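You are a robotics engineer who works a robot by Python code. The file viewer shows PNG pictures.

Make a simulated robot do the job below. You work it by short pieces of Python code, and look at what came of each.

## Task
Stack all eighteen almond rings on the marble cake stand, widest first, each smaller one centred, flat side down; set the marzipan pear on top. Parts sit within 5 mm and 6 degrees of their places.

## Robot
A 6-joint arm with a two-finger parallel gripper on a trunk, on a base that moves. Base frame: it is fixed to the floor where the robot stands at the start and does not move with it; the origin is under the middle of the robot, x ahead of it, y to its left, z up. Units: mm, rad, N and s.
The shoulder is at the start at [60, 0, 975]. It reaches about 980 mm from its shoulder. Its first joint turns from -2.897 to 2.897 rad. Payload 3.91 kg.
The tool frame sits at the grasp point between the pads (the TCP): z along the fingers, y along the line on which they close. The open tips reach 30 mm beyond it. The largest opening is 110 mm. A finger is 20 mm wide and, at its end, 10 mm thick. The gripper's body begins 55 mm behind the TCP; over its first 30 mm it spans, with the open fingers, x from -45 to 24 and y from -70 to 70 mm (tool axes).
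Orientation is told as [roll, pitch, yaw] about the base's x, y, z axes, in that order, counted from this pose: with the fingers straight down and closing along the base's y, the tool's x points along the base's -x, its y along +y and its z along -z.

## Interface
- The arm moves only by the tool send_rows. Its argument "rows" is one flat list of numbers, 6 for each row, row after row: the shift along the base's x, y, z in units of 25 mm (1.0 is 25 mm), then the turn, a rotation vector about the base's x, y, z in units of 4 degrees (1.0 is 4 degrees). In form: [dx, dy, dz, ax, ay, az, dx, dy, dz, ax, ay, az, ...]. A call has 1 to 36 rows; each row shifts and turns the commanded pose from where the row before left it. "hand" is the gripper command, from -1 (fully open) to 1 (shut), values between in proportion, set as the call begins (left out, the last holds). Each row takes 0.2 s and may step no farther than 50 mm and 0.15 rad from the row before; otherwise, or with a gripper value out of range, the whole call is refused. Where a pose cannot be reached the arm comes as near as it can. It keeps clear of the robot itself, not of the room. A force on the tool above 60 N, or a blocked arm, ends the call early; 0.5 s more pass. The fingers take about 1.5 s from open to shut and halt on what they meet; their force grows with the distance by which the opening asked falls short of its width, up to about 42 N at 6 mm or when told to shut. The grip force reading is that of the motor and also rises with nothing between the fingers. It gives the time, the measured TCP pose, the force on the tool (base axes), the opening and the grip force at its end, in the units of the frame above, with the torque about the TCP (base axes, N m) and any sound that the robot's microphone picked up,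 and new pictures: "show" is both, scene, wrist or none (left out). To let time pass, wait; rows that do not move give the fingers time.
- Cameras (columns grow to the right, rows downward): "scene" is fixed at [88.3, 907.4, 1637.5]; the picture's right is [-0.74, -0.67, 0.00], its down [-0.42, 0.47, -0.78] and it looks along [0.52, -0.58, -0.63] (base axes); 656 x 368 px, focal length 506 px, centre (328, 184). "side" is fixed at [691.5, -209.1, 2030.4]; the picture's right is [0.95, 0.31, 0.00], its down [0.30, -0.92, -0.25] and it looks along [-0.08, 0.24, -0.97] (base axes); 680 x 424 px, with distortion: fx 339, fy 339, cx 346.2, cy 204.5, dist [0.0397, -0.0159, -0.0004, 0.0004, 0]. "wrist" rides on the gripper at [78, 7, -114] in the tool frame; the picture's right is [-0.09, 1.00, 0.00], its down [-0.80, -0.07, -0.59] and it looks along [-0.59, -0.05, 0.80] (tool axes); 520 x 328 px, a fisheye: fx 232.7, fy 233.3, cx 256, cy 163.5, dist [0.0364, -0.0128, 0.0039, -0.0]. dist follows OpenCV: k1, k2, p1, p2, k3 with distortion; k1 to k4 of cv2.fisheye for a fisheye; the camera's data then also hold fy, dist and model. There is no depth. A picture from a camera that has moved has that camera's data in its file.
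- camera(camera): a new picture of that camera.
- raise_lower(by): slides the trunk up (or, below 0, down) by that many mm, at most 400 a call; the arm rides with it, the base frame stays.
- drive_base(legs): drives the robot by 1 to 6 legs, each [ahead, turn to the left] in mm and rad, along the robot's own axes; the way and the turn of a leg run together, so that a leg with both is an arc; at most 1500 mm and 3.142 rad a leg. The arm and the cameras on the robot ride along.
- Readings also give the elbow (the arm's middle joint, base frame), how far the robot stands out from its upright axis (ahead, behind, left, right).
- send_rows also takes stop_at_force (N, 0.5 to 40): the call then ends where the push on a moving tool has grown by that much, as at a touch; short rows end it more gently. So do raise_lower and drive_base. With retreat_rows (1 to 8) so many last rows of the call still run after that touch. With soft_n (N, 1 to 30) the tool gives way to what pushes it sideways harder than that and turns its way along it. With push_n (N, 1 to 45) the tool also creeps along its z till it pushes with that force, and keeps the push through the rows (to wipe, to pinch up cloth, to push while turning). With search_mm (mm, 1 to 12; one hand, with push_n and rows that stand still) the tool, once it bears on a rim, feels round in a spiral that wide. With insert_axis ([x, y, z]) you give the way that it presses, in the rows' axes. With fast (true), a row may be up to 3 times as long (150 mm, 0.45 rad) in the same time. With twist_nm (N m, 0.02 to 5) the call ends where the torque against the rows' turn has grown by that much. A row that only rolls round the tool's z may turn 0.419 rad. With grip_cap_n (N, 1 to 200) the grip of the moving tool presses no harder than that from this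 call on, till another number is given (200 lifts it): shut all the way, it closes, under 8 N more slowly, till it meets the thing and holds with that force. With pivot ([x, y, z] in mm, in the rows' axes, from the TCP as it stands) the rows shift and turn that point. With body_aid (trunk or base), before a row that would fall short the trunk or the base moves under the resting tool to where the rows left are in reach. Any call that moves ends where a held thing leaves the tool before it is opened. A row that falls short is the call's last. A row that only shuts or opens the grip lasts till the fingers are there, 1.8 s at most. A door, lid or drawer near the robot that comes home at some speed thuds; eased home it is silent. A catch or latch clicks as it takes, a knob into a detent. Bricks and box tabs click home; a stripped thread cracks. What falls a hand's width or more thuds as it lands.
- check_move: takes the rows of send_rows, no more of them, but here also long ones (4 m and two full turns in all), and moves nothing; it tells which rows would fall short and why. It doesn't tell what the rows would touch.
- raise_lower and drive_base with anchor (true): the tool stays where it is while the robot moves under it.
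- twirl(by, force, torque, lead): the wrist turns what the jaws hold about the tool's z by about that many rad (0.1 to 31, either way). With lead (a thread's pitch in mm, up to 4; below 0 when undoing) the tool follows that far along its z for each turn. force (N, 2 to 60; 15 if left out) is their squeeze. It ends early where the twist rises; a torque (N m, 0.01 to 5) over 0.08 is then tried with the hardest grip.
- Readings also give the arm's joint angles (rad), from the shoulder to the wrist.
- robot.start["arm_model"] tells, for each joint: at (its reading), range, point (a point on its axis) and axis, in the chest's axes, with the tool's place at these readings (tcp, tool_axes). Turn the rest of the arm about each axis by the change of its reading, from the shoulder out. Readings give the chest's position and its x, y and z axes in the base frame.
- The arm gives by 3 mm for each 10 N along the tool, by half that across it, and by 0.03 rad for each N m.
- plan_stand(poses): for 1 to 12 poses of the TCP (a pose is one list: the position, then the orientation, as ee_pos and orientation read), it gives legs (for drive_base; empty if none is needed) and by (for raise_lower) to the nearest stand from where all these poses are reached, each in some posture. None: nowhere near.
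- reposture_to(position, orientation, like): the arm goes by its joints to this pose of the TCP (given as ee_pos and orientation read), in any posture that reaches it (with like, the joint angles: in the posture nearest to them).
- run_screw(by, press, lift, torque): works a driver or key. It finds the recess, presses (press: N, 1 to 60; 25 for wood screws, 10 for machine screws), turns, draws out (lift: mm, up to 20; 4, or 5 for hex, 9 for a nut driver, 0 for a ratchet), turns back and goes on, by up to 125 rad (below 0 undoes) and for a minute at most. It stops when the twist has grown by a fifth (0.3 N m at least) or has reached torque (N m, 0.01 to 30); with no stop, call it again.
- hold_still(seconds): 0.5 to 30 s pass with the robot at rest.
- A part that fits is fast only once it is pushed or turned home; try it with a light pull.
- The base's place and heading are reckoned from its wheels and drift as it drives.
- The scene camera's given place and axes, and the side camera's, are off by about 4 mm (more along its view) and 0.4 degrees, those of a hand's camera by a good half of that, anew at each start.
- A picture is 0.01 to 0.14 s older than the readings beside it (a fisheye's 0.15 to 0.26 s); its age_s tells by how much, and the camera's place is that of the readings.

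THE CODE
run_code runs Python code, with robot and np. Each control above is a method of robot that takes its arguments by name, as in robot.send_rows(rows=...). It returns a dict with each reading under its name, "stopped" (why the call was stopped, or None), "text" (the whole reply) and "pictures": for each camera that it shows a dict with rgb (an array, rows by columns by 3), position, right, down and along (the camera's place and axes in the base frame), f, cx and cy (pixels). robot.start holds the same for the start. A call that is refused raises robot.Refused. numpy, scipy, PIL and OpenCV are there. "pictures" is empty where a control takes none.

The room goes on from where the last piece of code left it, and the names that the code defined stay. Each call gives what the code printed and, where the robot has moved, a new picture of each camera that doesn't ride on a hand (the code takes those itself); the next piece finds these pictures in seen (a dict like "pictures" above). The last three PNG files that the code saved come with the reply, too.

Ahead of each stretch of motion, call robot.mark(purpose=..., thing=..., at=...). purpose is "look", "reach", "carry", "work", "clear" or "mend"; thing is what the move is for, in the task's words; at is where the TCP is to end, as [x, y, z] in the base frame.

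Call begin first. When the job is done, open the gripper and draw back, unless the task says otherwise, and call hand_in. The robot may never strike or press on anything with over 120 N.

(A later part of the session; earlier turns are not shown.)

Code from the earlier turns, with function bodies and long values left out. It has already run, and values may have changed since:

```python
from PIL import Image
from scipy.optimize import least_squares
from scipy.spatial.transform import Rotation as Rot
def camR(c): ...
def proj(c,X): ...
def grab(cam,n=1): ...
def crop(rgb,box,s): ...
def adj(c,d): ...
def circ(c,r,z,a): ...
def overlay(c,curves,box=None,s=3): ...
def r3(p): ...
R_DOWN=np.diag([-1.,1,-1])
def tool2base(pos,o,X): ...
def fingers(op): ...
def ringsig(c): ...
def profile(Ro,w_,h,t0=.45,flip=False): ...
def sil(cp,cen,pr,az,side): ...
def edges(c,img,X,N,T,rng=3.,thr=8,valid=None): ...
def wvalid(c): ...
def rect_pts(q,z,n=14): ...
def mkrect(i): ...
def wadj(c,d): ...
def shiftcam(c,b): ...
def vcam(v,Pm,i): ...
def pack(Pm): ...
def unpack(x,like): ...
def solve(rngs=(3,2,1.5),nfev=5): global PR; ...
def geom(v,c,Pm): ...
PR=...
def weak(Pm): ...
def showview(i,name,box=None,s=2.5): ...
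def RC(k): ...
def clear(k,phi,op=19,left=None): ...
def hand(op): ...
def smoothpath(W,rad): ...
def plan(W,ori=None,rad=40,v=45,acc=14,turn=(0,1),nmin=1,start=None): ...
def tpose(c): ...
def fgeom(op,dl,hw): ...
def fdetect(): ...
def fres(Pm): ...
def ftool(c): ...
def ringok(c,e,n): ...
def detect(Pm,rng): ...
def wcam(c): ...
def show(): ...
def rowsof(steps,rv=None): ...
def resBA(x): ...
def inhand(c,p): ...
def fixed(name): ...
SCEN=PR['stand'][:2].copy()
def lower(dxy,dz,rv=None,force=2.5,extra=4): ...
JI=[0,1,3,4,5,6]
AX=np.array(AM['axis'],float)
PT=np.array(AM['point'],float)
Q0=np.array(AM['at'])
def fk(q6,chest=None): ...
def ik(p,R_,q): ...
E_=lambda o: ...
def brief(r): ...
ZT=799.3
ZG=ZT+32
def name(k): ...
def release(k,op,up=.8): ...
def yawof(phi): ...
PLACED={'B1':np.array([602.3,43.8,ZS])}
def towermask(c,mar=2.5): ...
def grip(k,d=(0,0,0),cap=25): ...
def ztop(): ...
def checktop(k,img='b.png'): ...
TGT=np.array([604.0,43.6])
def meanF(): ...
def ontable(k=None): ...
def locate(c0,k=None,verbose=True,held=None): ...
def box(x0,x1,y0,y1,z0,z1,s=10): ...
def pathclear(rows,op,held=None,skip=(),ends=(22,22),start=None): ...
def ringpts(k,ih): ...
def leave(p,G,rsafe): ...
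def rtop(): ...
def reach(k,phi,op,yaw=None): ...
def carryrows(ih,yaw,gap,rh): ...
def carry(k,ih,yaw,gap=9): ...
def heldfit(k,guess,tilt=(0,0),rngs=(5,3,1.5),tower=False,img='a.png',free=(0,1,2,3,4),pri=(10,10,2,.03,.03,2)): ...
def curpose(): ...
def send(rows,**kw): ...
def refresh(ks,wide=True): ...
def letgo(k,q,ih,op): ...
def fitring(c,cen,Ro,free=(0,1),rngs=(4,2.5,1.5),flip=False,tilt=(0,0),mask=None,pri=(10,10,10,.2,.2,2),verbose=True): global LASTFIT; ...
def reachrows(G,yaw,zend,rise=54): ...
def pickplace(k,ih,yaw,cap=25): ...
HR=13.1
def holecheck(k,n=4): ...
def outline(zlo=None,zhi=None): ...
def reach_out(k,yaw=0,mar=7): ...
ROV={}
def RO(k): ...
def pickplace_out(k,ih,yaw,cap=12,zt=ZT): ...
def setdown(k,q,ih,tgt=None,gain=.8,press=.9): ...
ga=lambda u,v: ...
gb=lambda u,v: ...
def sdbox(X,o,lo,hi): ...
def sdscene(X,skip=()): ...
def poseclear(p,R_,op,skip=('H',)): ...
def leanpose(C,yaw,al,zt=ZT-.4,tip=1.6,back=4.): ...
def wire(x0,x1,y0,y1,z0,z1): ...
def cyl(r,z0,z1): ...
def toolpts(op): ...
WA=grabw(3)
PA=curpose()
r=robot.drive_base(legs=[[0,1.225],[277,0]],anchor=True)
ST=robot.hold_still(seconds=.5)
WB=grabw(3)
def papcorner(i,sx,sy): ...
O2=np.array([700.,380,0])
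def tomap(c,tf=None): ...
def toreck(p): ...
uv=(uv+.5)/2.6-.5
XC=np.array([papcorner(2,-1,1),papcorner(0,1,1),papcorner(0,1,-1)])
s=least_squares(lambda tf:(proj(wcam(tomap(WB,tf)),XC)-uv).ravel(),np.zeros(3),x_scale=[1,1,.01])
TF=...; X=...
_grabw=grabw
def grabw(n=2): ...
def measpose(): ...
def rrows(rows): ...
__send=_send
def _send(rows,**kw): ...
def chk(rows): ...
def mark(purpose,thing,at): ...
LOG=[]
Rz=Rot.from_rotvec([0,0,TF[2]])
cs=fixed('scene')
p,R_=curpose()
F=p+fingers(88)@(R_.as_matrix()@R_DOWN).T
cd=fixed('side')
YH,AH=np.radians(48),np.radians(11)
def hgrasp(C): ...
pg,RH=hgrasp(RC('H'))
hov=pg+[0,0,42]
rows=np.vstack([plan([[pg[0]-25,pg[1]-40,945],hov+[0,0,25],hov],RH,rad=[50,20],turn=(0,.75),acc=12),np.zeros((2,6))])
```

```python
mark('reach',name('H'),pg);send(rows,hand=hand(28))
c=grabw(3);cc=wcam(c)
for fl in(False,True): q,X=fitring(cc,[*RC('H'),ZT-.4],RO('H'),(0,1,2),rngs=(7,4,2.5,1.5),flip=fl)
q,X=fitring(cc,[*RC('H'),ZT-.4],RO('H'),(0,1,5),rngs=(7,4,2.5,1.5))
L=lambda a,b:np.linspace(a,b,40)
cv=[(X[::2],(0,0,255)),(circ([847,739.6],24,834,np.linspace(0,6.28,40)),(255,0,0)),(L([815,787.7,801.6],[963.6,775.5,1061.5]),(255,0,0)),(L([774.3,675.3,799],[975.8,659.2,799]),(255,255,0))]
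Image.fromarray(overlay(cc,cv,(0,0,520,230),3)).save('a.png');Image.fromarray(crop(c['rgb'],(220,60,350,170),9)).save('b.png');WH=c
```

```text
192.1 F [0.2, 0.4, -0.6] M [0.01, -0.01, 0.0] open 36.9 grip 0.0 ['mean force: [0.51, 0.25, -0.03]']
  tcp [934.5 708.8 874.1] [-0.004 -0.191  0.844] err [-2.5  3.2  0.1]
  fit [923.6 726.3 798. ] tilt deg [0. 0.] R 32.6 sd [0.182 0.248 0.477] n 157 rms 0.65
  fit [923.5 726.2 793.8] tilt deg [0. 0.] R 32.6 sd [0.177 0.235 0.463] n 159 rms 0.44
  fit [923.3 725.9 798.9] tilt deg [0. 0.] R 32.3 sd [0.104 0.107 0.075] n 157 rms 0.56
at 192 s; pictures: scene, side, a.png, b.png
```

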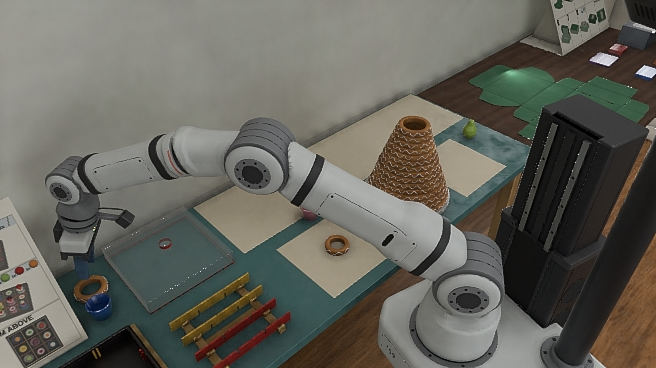

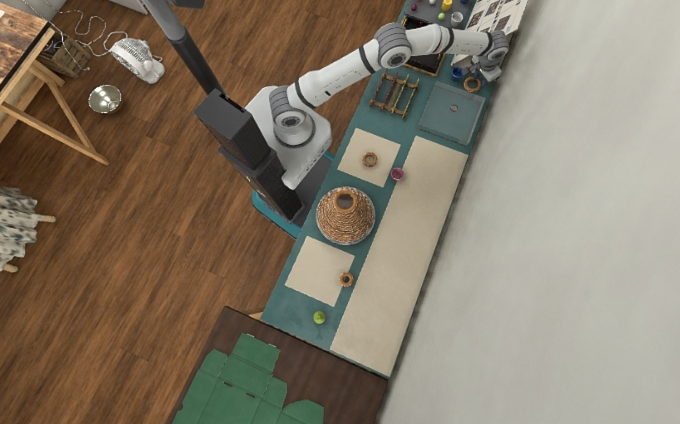

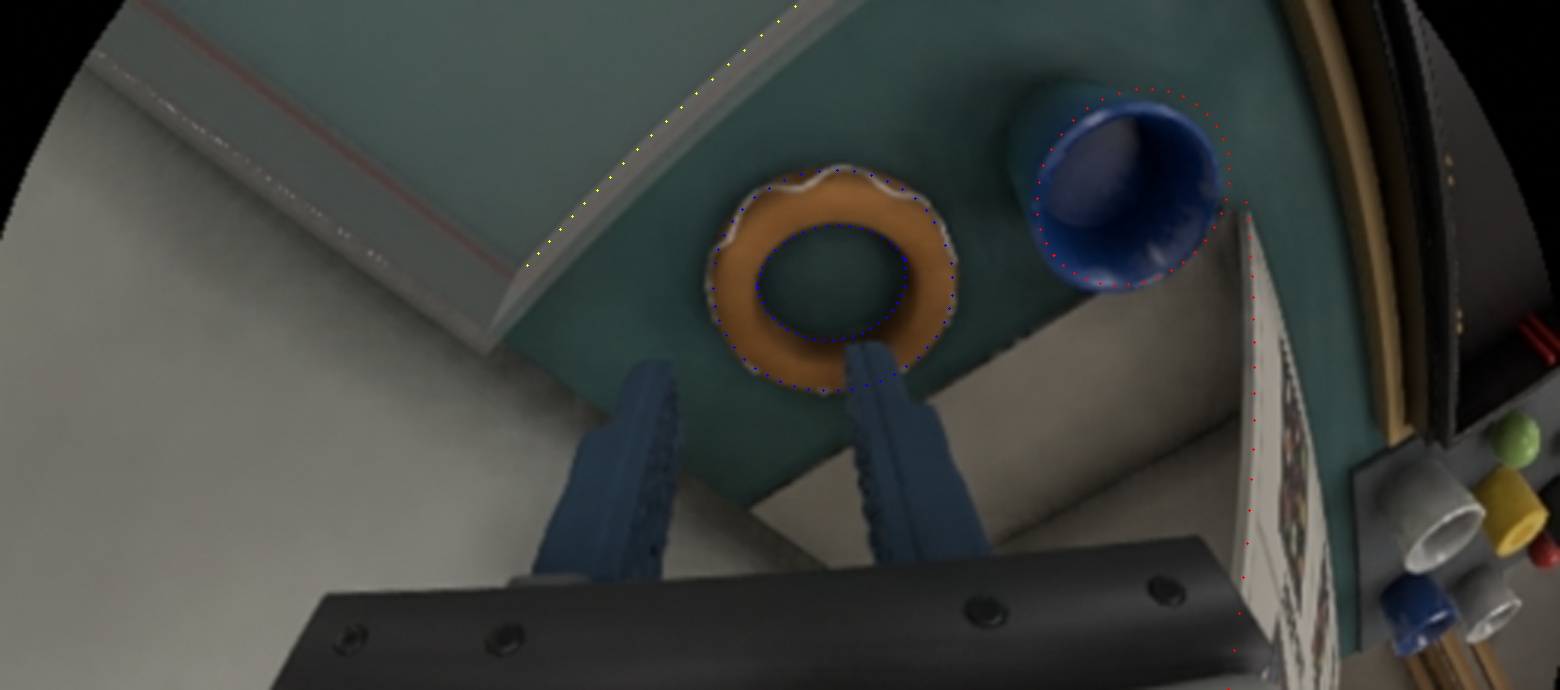

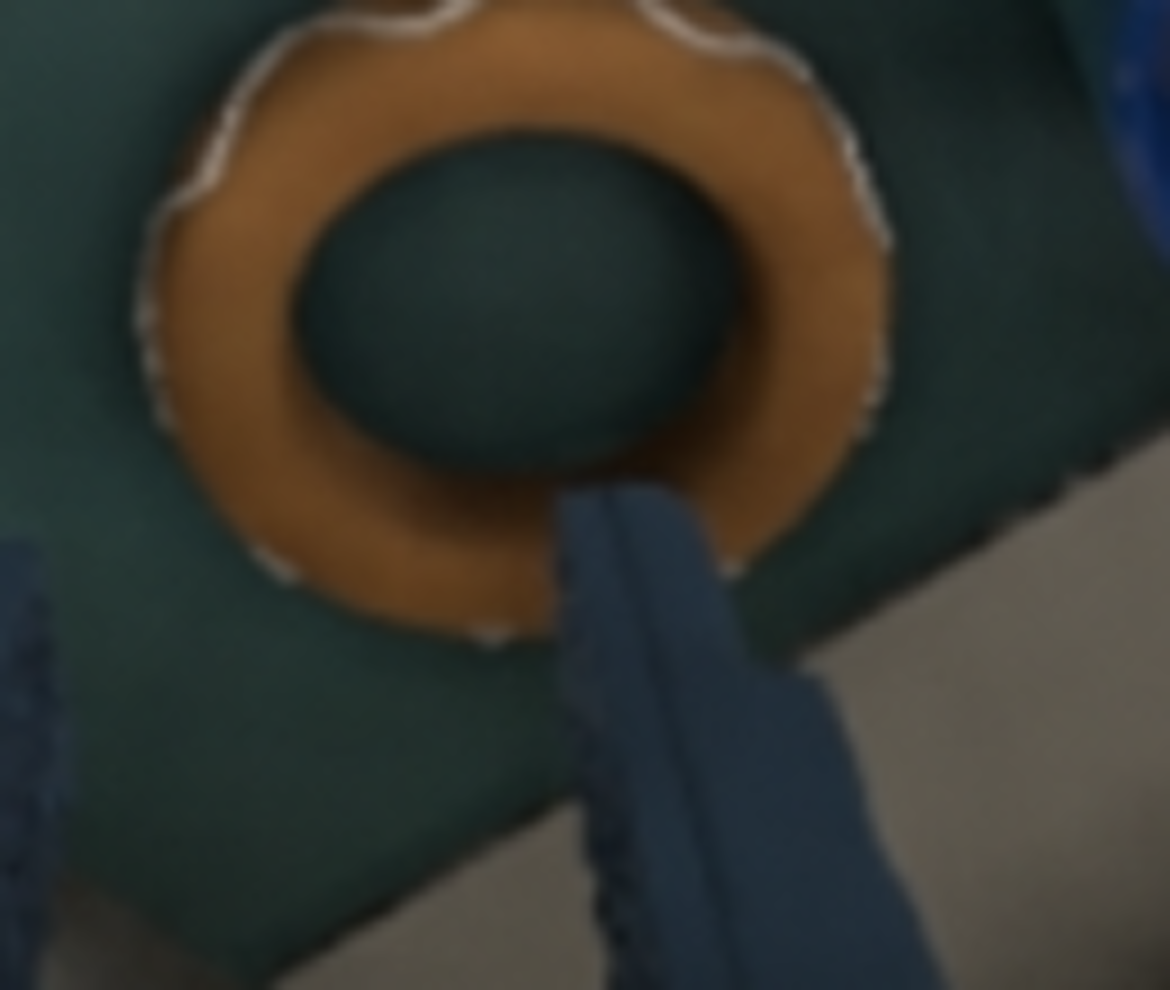

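```python
pg,_=hgrasp(q[:2]);t,Rt=tpose(WH);d=pg-t;print(d)
f=np.array([.18,.27,.25,.16,.09,.05]);st=np.c_[np.outer([.5,.5,0,0,0,0],d[:2]),f*(d[2]+.6)]
send(rowsof(np.vstack([st,[[0,0,0]]*2])),hand=hand(28),grip_cap_n=20)
c=grabw(2);cc=wcam(c);q,X=fitring(cc,[*q[:2],ZT-.4],RO('H'),(0,1,2));t,Rt=tpose(c);print('rest',hgrasp(q[:2])[0]-t,'ring in tool',Rt.T@(q[:3]-t))
Image.fromarray(overlay(cc,[(X[::2],(0,0,255))],(100,20,420,210),4)).save('a.png')
```

```text
[  4.04564604  -3.32802924 -42.06307724]
194.0 F [-0.1, -1.1, 0.4] M [-0.01, 0.02, -0.01] open 27.7 grip 0.0 ['mean force: [-0.05, 0.03, 0.59]']
  tcp [941.  705.4 831.5] [-0.002 -0.19   0.845] err [ 2.5 -0.1 -1.1]
  fit [923.8 726.4 800. ] tilt deg [0. 0.] R 32.6 sd [0.154 0.253 0.329] n 118 rms 0.69
rest [-2.0078434   0.55405634  0.52304711] ring in tool [ 1.83394312 26.90322879 31.6861656 ]
at 194 s; pictures: scene, side, a.png
```

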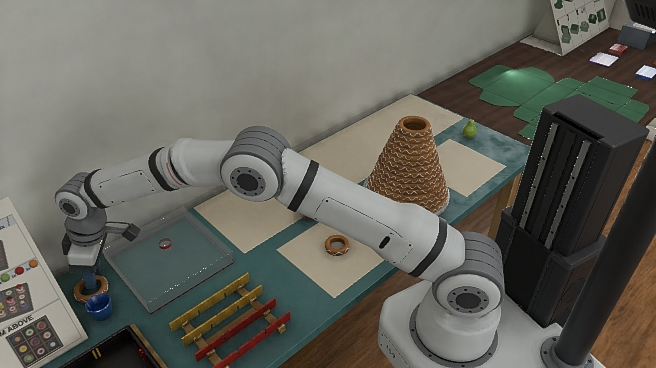

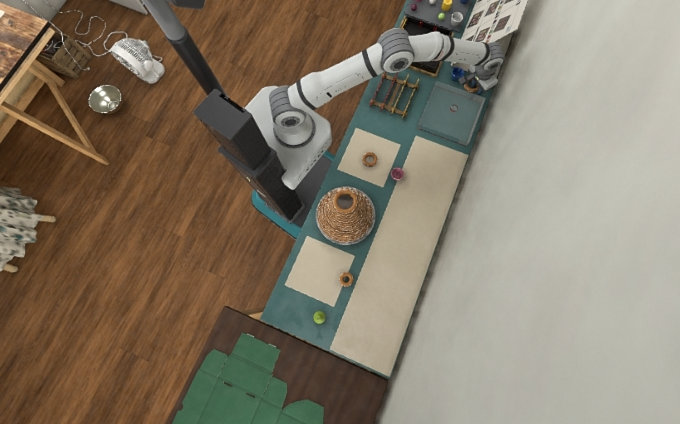

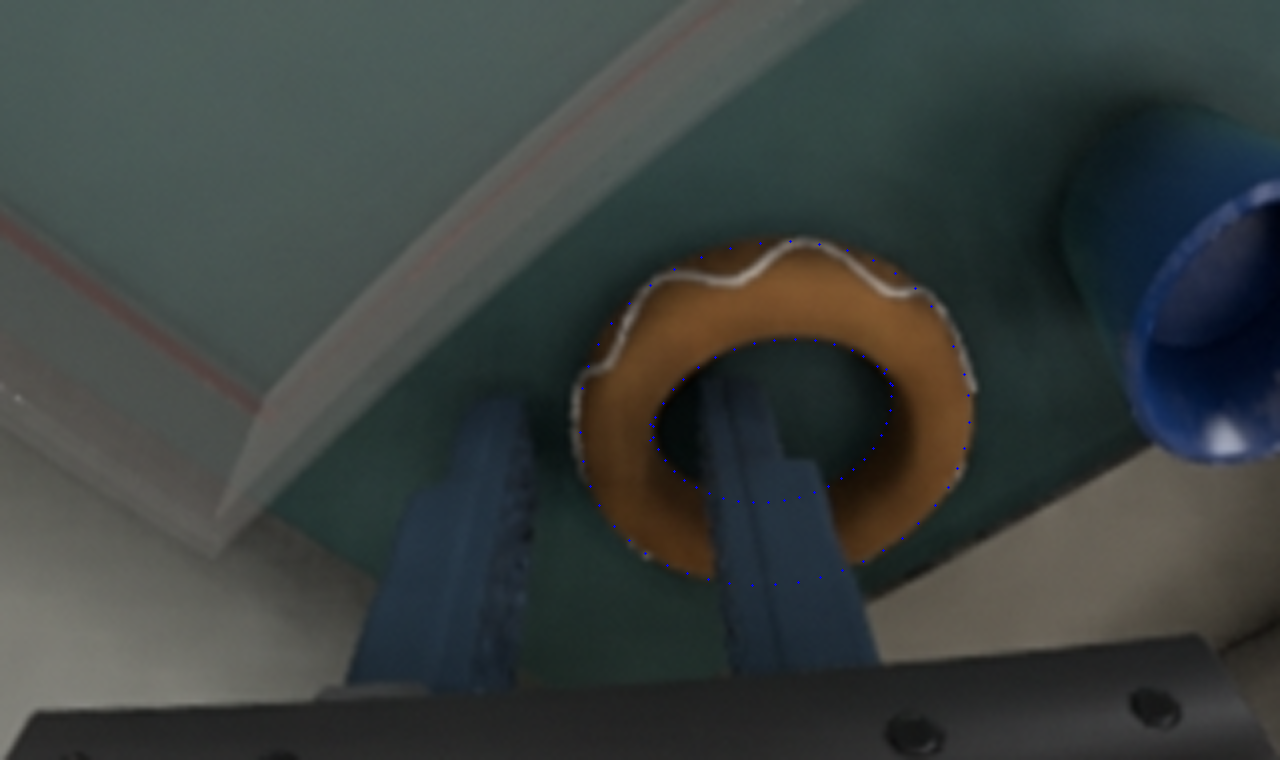

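```python
grip('H',[-1.2,.4,-.2],15);assert 10<ST['opening']<19
c=grabw(2);cc=wcam(c);q,X=fitring(cc,[*q[:2],ZT-.4],RO('H'),(0,1,2,3,4),pri=(5,5,1,.05,.05,1));t,Rt=tpose(c);ih=Rt.T@(q[:3]-t);nt=Rt.T@Rot.from_rotvec([q[3],q[4],0]).apply([0,0,1]);print(ih,nt)
Image.fromarray(overlay(cc,[(X[::2],(0,0,255))],(100,20,420,210),4)).save('a.png')
def fkm(q6):
    """elbow and wrist in the map frame"""
    chest=np.array(ST['chest position']);CA=np.array(ST['chest axes']).T;Rr=np.eye(3);t=np.zeros(3);pt=[]
    for j,q_ in zip(JI,q6):
        a=AX[j]/np.linalg.norm(AX[j]);pt.append(CA@(Rr@PT[j]+t)+chest);Rj=Rot.from_rotvec(a*(q_-Q0[j])).as_matrix();t=Rr@(PT[j]-Rj@PT[j])+t;Rr=Rr@Rj
    return Rot.from_rotvec([0,0,TF[2]]).apply(np.array(pt)-O2)+O2+[TF[0],TF[1],0]
def armclear(rows,start=None,q=None):
    p,R_=start or curpose();q=np.array(ST['joint angles'])[JI] if q is None else q;best=999;Rz=Rot.from_rotvec([0,0,-TF[2]])
    for r_ in np.asarray(rows).reshape(-1,6):
        p=p+r_[:3]*25;R_=Rot.from_rotvec(r_[3:]*np.radians(4))*R_;q=ik(toreck(p),Rz*R_,q);P_=fkm(q)
        for a,b,rad in((P_[1],P_[2],75),(P_[2],P_[4],58)):
            d=sdscene(np.linspace(a,b,25));best=min(best,min(v for m,v in d.items() if m!='wall')-rad)
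    print('  arm links clear by',round(best,1),'last joints',q.round(2));return best
RP=Rot.from_euler('z',np.radians(-5))*Rot.from_euler('y',-AH)
def heldpts(k,ih,nt):
    a=np.linspace(0,2*np.pi,36,endpoint=False);e1=np.cross(nt,[0,1,0]);e1/=np.linalg.norm(e1);e2=np.cross(nt,e1)
    return np.vstack([ih+r*(np.outer(np.cos(a),e1)+np.outer(np.sin(a),e2))+z*nt for r in(RO(k),RO(k)-12) for z in(0,HR)])
p,_=curpose();tg=np.r_[TGT,ztop()+10]-RP.as_matrix()@R_DOWN@ih
rows=np.vstack([plan([p+[0,0,62],p+[-40,-55,110],[tg[0]+40,tg[1]+85,tg[2]+34],[tg[0],tg[1],tg[2]+38],tg+[0,0,5]],RP,rad=[22,50,45,26],v=45,acc=11,turn=(.25,.82)),rowsof([[0,0,-3],[0,0,-2],[0,0,0],[0,0,0]])])
print(chk(rows));pathclear(rows,16,heldpts('H',ih,nt),skip=('H',),ends=(0,8));armclear(rows);
```

```text
195.5 F [-0.8, 0.4, 1.2] M [0.0, 0.02, 0.0] open 14.7 grip 12.1 ['mean force: [-0.22, 0.07, 0.54]']
  tcp [938.9 705.6 830.8] [-0.003 -0.189  0.843] err [ 0.3 -0.3 -1.1]
  fit [922.6 725.3 800. ] tilt deg [-0.2  2. ] R 32.6 sd [0.191 0.349 0.414 0.008 0.011] n 103 rms 0.43
[ 1.9216907  25.40645071 30.94163616] [-0.21195328 -0.02681422 -0.97691187]
every row is in reach
  path clearance [('tower', 18.2), ('blue', 19.5), ('lid', 19.8)] 28 rows
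  arm links clear by 47.7 last joints [ 2.1  -0.01  1.98  0.15  1.04 -0.84]
at 195 s; pictures: scene, side, a.png
```

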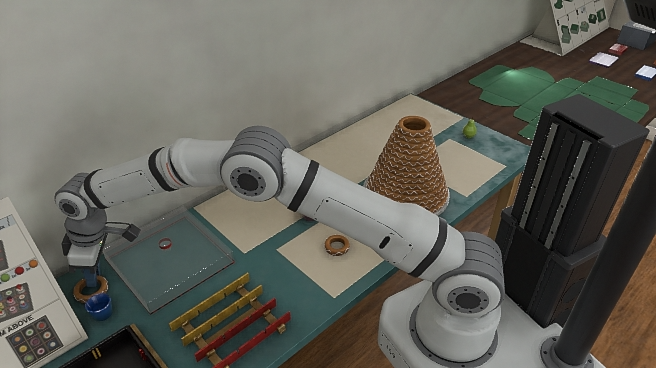

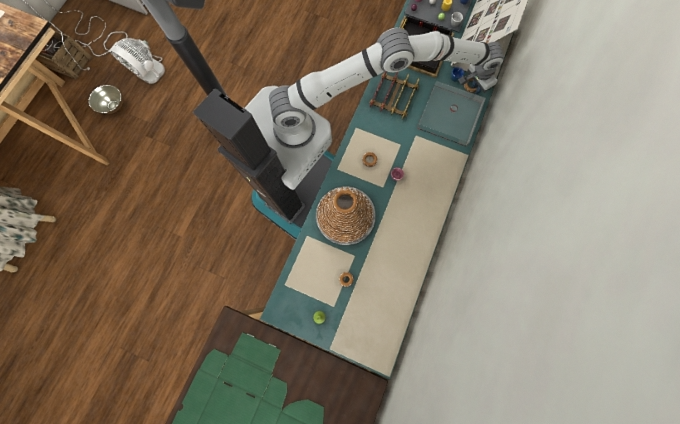

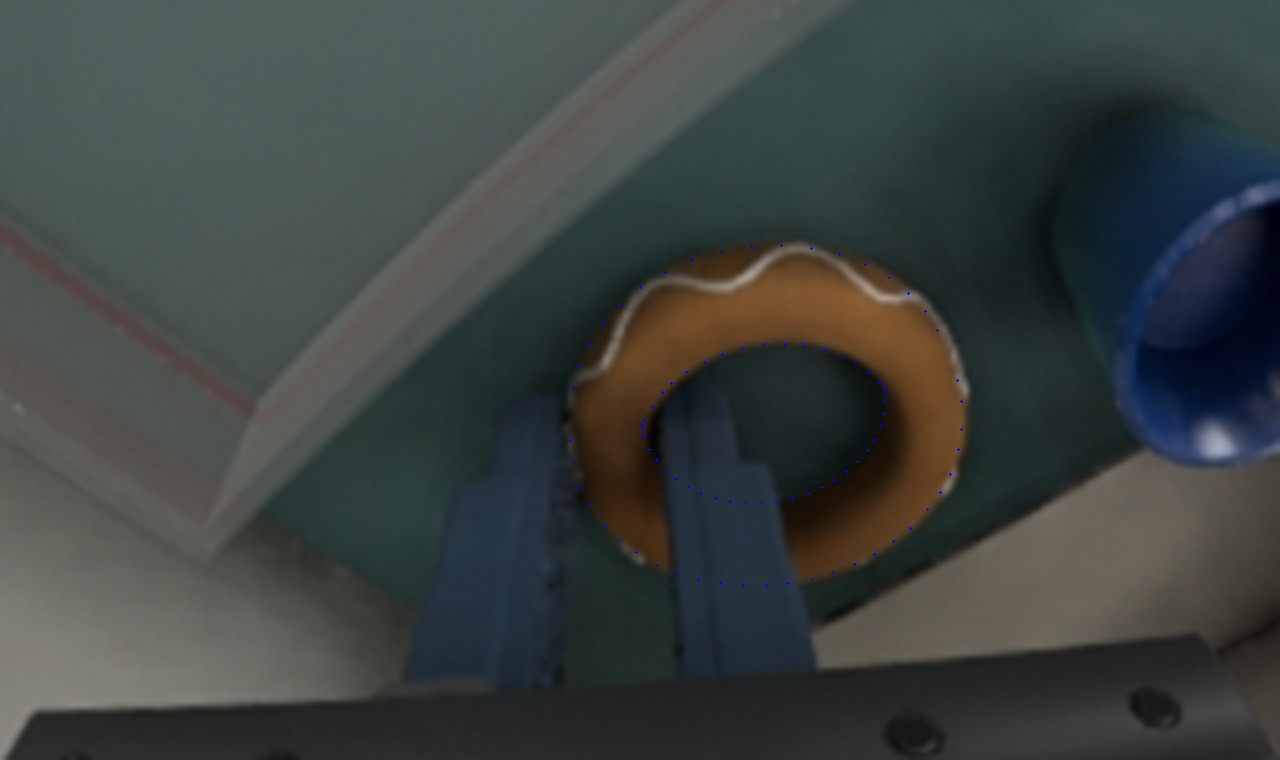

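```python
mark('carry',name('H'),tg-[0,0,10]);send(rows)
q,ih2=heldfit('H',ih,tower=True,pri=(3,1.5,1,.05,.05,2),rngs=(5,3,1.5));print(LASTFIT)
c=grabw(2);cc,dt=locate(c,'H');cs=fixed('scene')
v=dict(rings=['F3','S']);Image.fromarray(overlay(cc,[(g[1],(0,0,255)) for g in geom(v,cc,PR)],(0,0,520,230),3)).save('b.png')
Image.fromarray(crop(cs['rgb'],(375,70,455,150),10)).save('c.png')
```

```text
201.2 F [0.3, -0.8, 0.3] M [-0.01, -0.02, -0.01] open 14.6 grip 12.0 ['mean force: [-0.12, 0.39, -0.28]']
  tcp [ 598.4   16.6 1065.7] [-0.001 -0.194 -0.087] err [ 0.6 -2.   0.4]
  map shift [-1.1 -0.2 -0.9]  ring [ 602.6   41.7 1034.7] tilt [-0.3 -1. ] in hand [ 2.8 25.7 30.1]
(34, array([0.64, 0.19, 0.57]))
  located: tips shift [-0.9 -0.2 -0.9] n 189
at 201 s; pictures: scene, side, a.png, b.png, c.png
```

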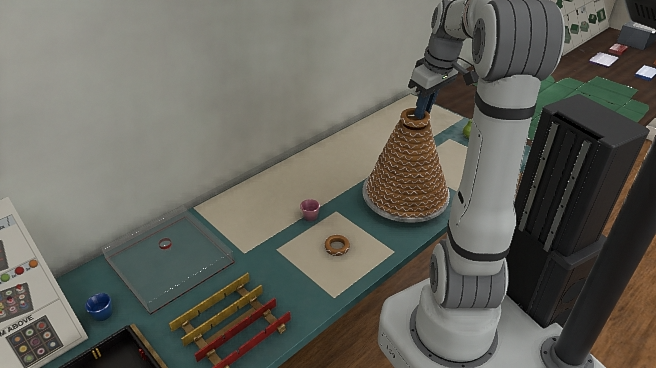

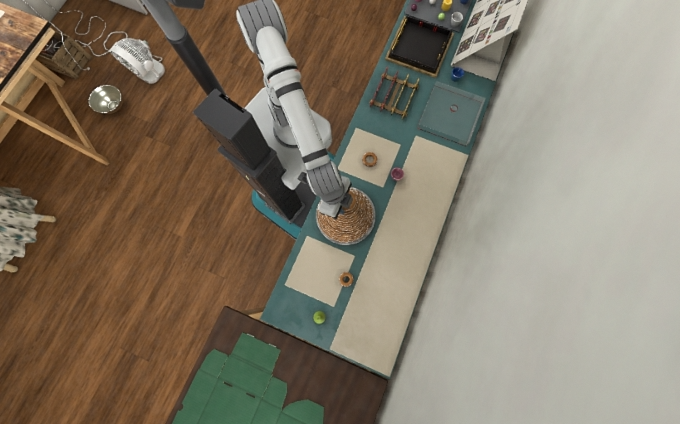

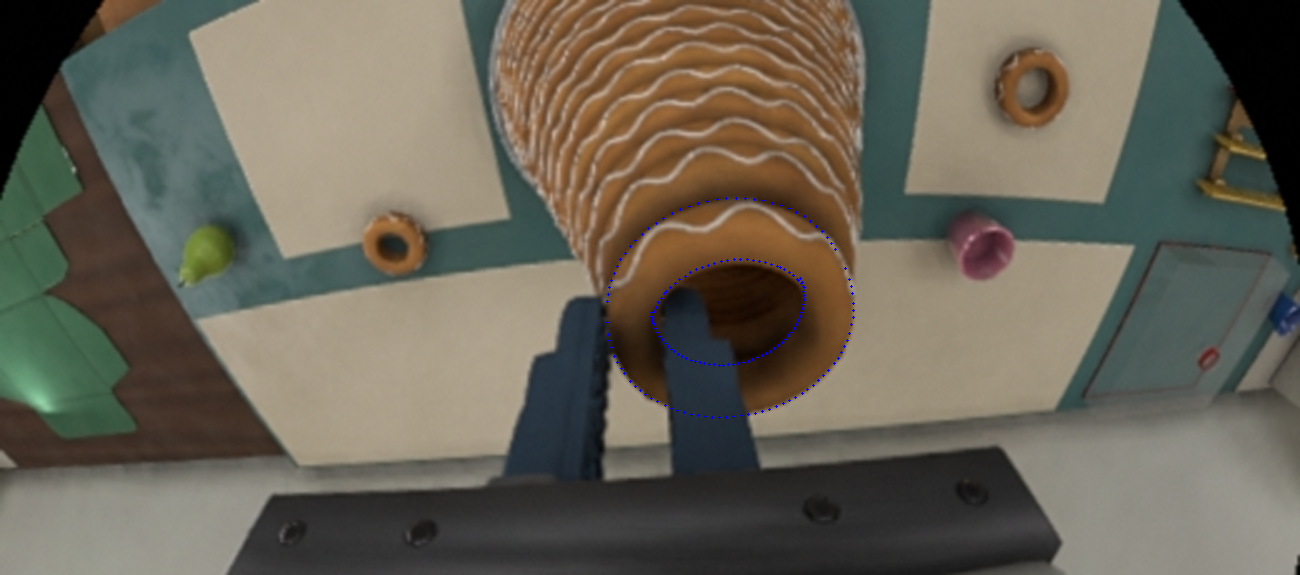

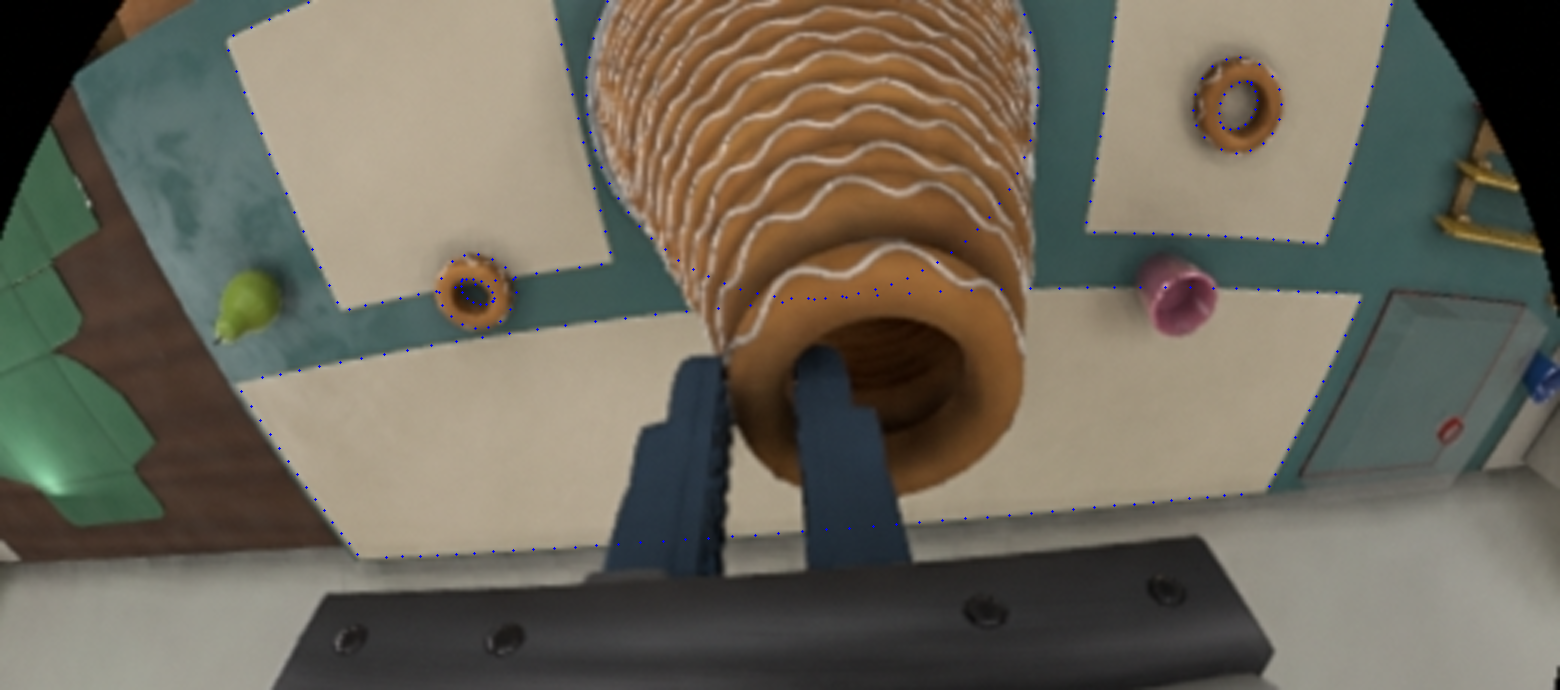

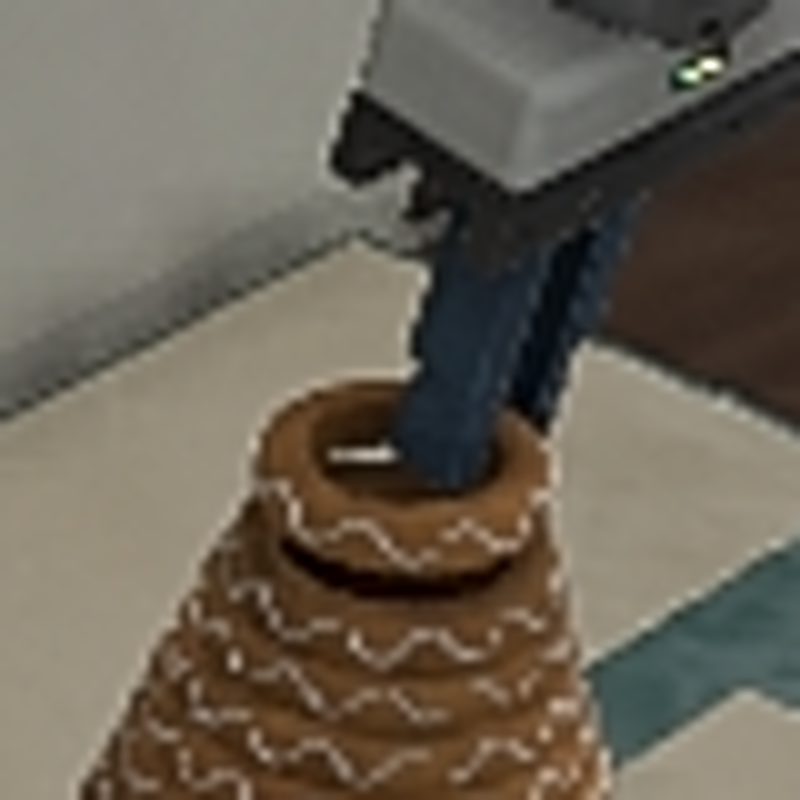

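```python
ROV['H']=32.9
q,ih2=heldfit('H',ih+[-.4,0,.8],tower=True,pri=(3,1.5,1,.05,.05,2),rngs=(3,1.5))
q,ih2=setdown('H',q,ih2,tgt=[604.3,43.6],gain=.9,press=.9)
```

```text
map shift [-1.1 -0.2 -0.9]  ring [ 603.6   41.8 1033.6] tilt [-0.8 -0.8] in hand [ 2.1 25.9 31.4]
202.5 F [-0.5, -0.2, 2.3] M [-0.05, 0.07, 0.0] open 14.6 grip 12.3 ['mean force: [-0.42, -0.49, 1.99]']
  tcp [ 597.5   18.8 1057.6] [-0.001 -0.189 -0.085] err [-1.  -1.   2.1]
  map shift [ 0.9 -0.1 -1.3]  ring [ 604.7   44.  1025.1] tilt [-0.2  0.6] in hand [ 1.9 25.9 31.3]
  off axis [0.4 0.2] off ring below [-0.2  0.5] z exp 1024.6
at 203 s; pictures: scene, side, a.png
```

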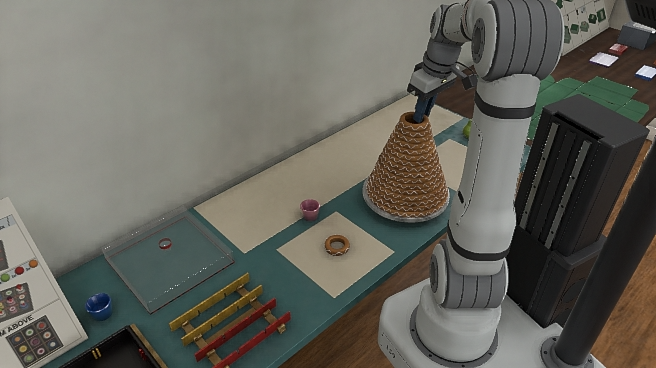

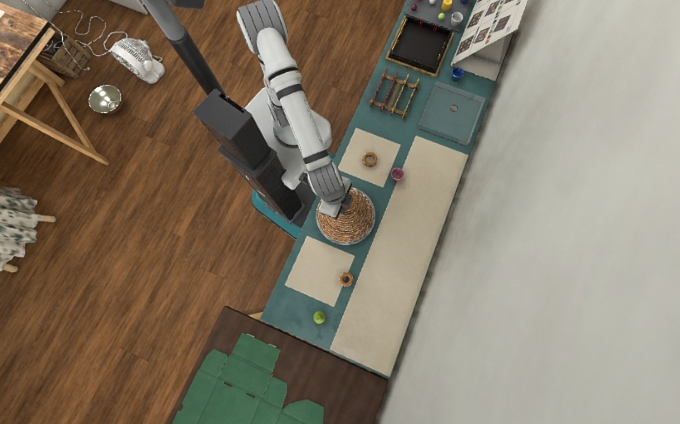

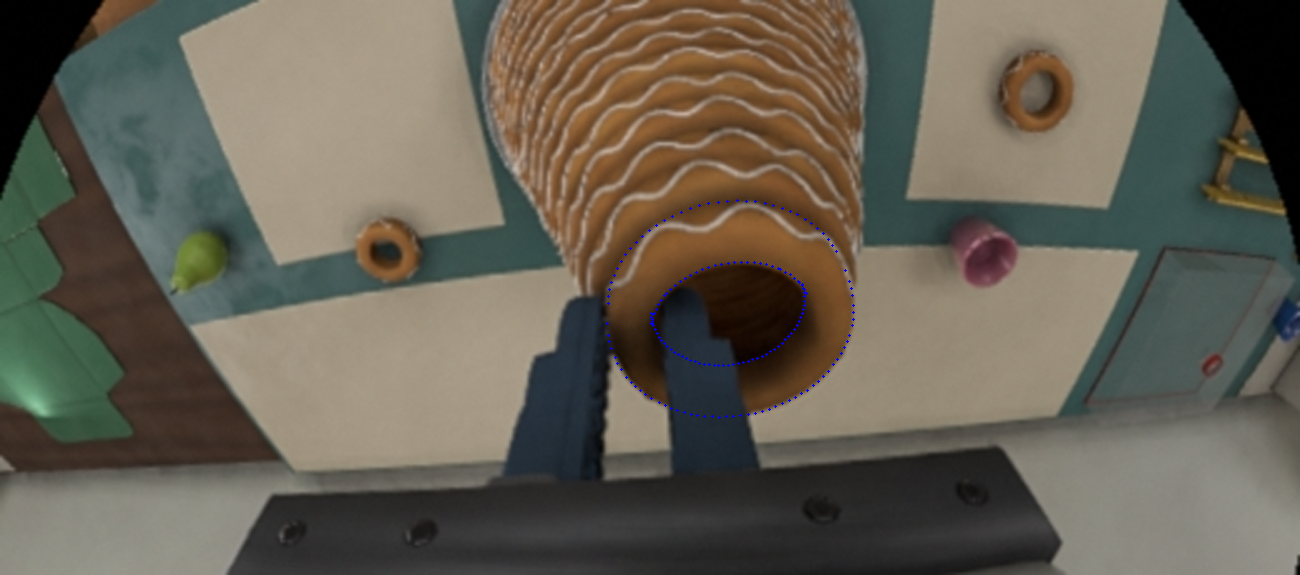

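```python
fz=meanF()[2];release('H',28,up=.4);q2,_=heldfit('H',ih2,tower=True,rngs=(3,1.5),img=None,free=(0,1,2),pri=(2,2,.7,.03,.03,2));PLACED['H']=np.r_[q2[:2],ztop()]
p,_=curpose();G=RC('F3');hov=np.r_[G,ZG+55]
rows=np.vstack([plan([p+[-5,0,52],[606,135,p[2]+48],[G[0],G[1],975],hov],[0,0,0],rad=[22,45,45],turn=(.2,.8)),np.zeros((1,6))])
print(chk(rows));assert pathclear(rows,50)>4 and armclear(rows)>20
mark('reach',name('F3'),np.r_[G,ZG]);send(rows,hand=hand(50))
c=grabw(2);cc,dt=locate(c);q,X=fitring(wcam(c),[*G,ZT],RO('F3'),(0,1,5),rngs=(6,4,2,1.5))
Image.fromarray(overlay(wcam(c),[(X[::3],(0,0,255))],(100,0,420,200),4)).save('a.png');holecheck('H');
```

```text
203.1 F [-0.9, 1.3, 3.0] M [0.01, 0.02, -0.03] open 28.3 grip 0.1 []
  tcp [ 597.9   18.4 1057.3] [-0.002 -0.188 -0.085] err [-0.5 -1.1  1. ]
  map shift [ 0.6  0.4 -1.2]  ring [ 604.2   41.1 1024.9] tilt [0. 0.] in hand [ 2.1 22.7 31.3]
every row is in reach
  path clearance [('tower', 11.1), ('F3', 66.7), ('pink', 91.8)] 14 rows
  arm links clear by 158.4 last joints [ 1.34  0.09  2.43 -0.    0.62 -0.09]
206.1 F [1.1, 0.2, -0.3] M [0.01, 0.0, 0.02] open 50.3 grip 0.2 []
  tcp [623.6 285.  887.4] [ 0.    -0.003 -0.002] err [ 1.6 -1.1  1.1]
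  located: tips shift [-2.  -1.   3.2] n 90
  fit [622.9 287.  799.3] tilt deg [0. 0.] R 27.8 sd [0.096 0.089 0.065] n 169 rms 0.26
  hole check H off axis [-1.5 -6.4] dR 0.3 n 60
at 206 s; pictures: scene, side, a.png
```

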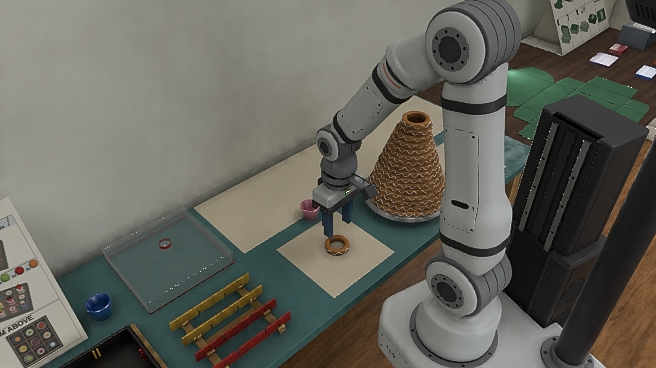

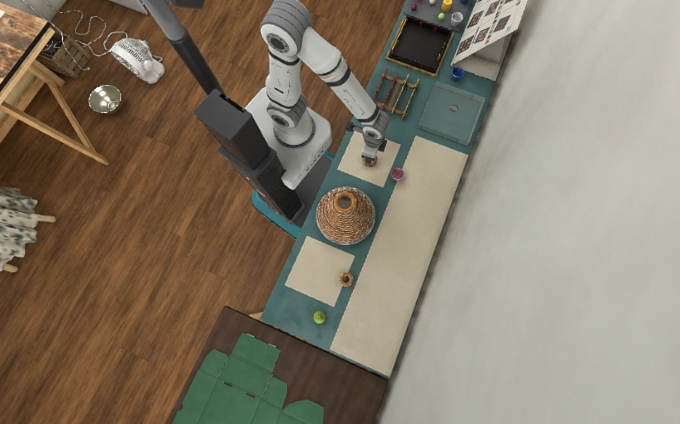

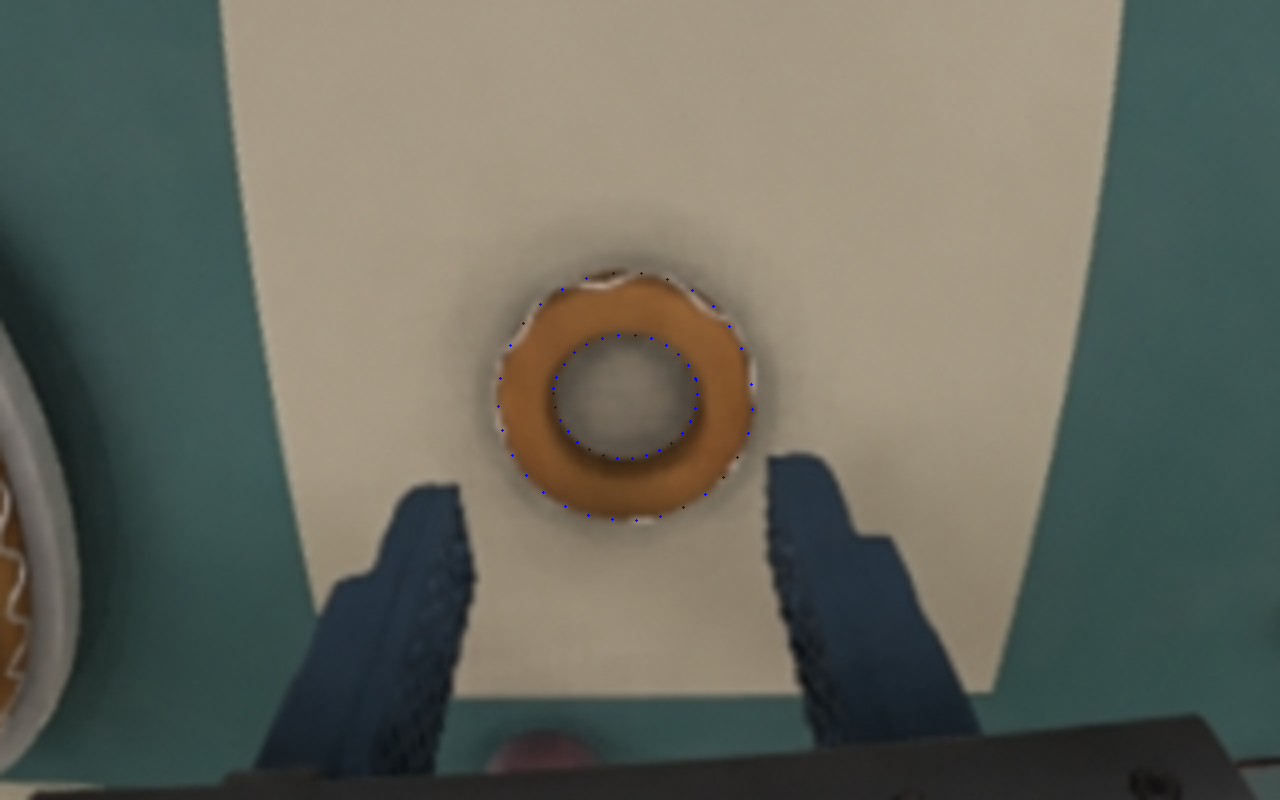

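```python
cd,X=holecheck('H',6);cs=outline()
def towercurves(c,ks,cen=None): 
    az=np.arange(72)*np.pi/36;return [(sil(c['position'],[*(SCEN if cen is None else cen),PLACED[k][2]],profile(RO(k),*PR['shape']),az,1)[0],col) for k,col in zip(ks,[(0,0,255),(255,0,0),(0,255,0),(0,255,255)])]
cs=shiftcam(adj(grab('scene',6),PR['sc']),PR['base'])
Image.fromarray(np.hstack([overlay(cs,towercurves(cs,['H','A3','G','B3']),(385,100,445,165),12),crop(cs['rgb'],(385,100,445,165),12)])).save('a.png')
Image.fromarray(np.hstack([overlay(cd,towercurves(cd,['H','A3','G']),(322,178,368,224),15),crop(cd['rgb'],(322,178,368,224),15)])).save('b.png')
```

```text
hole check H off axis [-1.5 -6.4] dR 0.3 n 60
  outline offset [np.float64(0.4), np.float64(-1.1), np.float64(1.0), np.float64(-0.6), np.float64(0.1), np.float64(1.2), np.float64(2.1), np.float64(0.8), np.float64(2.6), np.float64(1.9), np.float64(1.5), np.float64(2.4), np.float64(0.9), np.float64(-1.1), np.float64(-2.7), np.float64(-3.0)]
at 206 s; pictures: a.png, b.png
```

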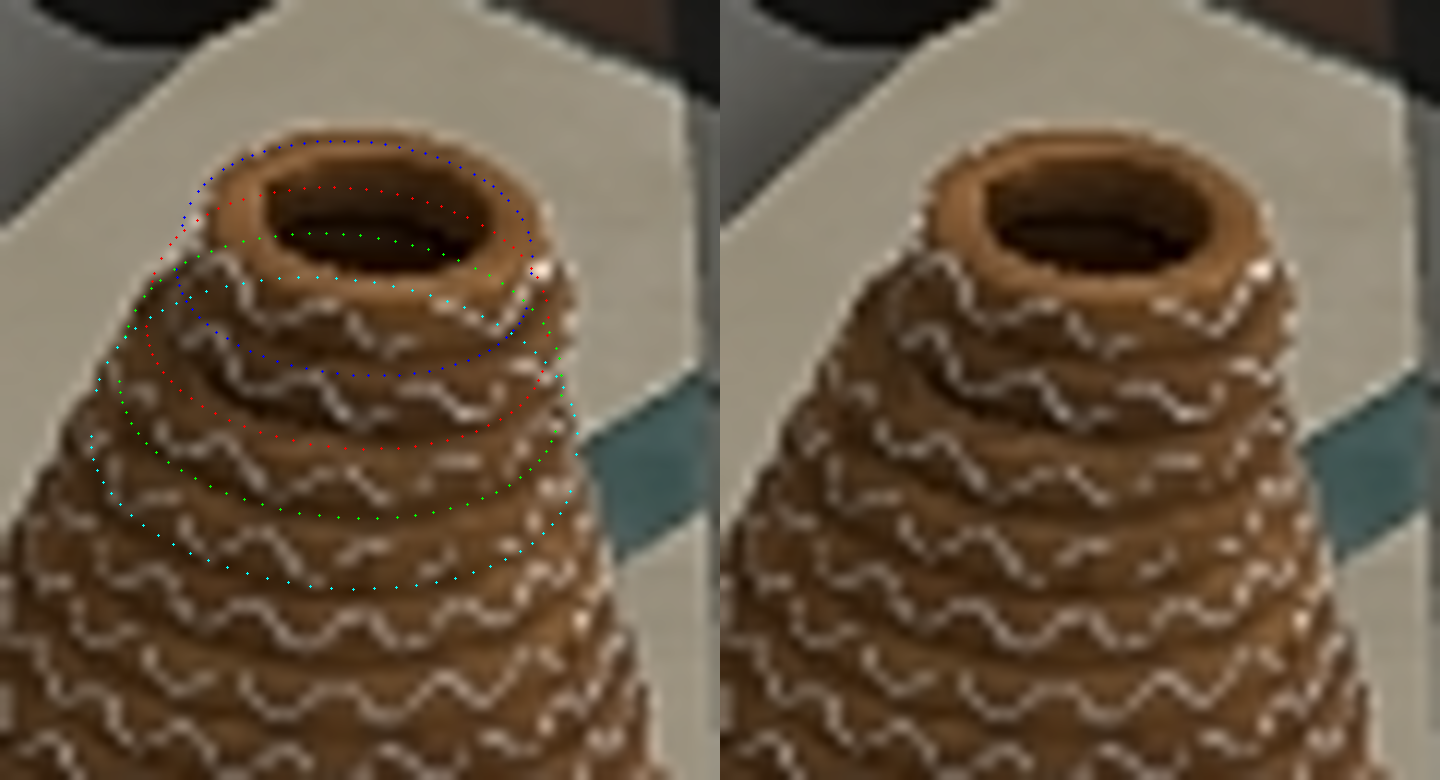

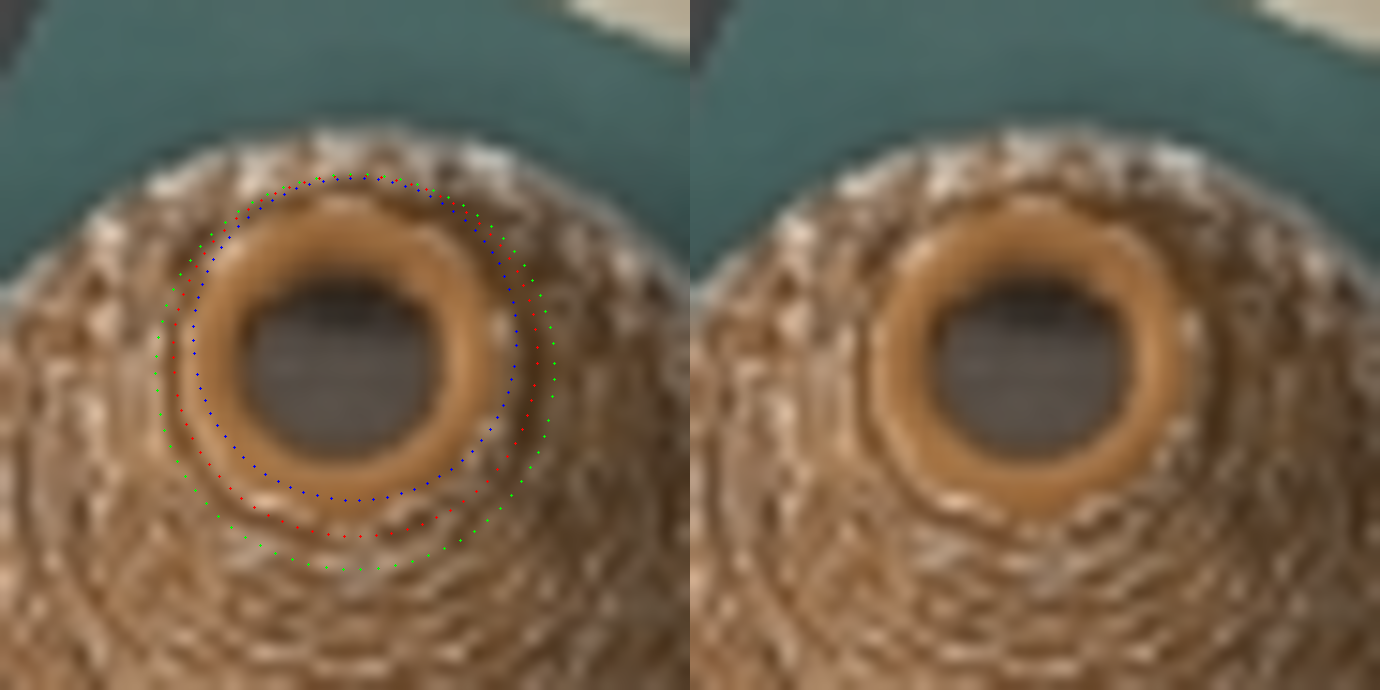

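```python
for k in('A3','H'): PLACED[k][:2]=SCEN+[-.5,-6]
p,_=curpose();hov=np.r_[SCEN+[0,-2],1078]
rows=np.vstack([plan([[p[0]-2,p[1]-12,1000],[606,175,1098],[hov[0],hov[1],1102],hov],[0,0,0],rad=[50,50,20]),np.zeros((2,6))])
print(chk(rows));assert pathclear(rows,100,ends=(0,0))>6 and armclear(rows)>20
mark('mend','almond rings 15 and 16',[*SCEN,1045]);send(rows,hand=hand(100))
WM=grabw(3);cc,dt=locate(WM);print(curpose()[0])
PH=PLACED.pop('H');q,X=fitring(cc,PH,RO('H'),(0,1,2),rngs=(5,3,1.5),mask=towermask(cc,1.5),pri=(5,5,.7,.03,.03,1));PLACED['H']=PH;print('H off axis',q[:2]-SCEN)
Image.fromarray(np.hstack([overlay(cc,[(X[::2],(0,0,255))]+towercurves(cc,['A3'],q[:2])+[(towercurves(cc,['G'])[0][0],(0,255,0))],(185,30,325,180),5),crop(WM['rgb'],(185,30,325,180),5)])).save('a.png')
```

```text
every row is in reach
  path clearance [('tower', 16.7), ('F3', 51.5), ('stand', 80.1)] 14 rows
  arm links clear by 161.6 last joints [ 1.99  0.02  1.9  -0.    1.22 -0.74]
209.0 F [0.2, 0.4, -0.9] M [0.0, 0.02, -0.01] open 99.4 grip 0.1 ['mean force: [-0.15, 0.15, -0.37]']
  tcp [ 602.5   40.7 1076.1] [ 0.    -0.001 -0.001] err [-1.8 -1.1 -1.9]
  located: tips shift [-0.3 -0.6  2. ] n 220
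[ 604.05866225   41.68078248 1077.75843781]
  fit [ 605.    38.  1023.8] tilt deg [0. 0.] R 32.9 sd [0.263 0.194 0.458] n 57 rms 0.36
H off axis [ 0.70530863 -5.81436897]
at 209 s; pictures: scene, side, a.png
```

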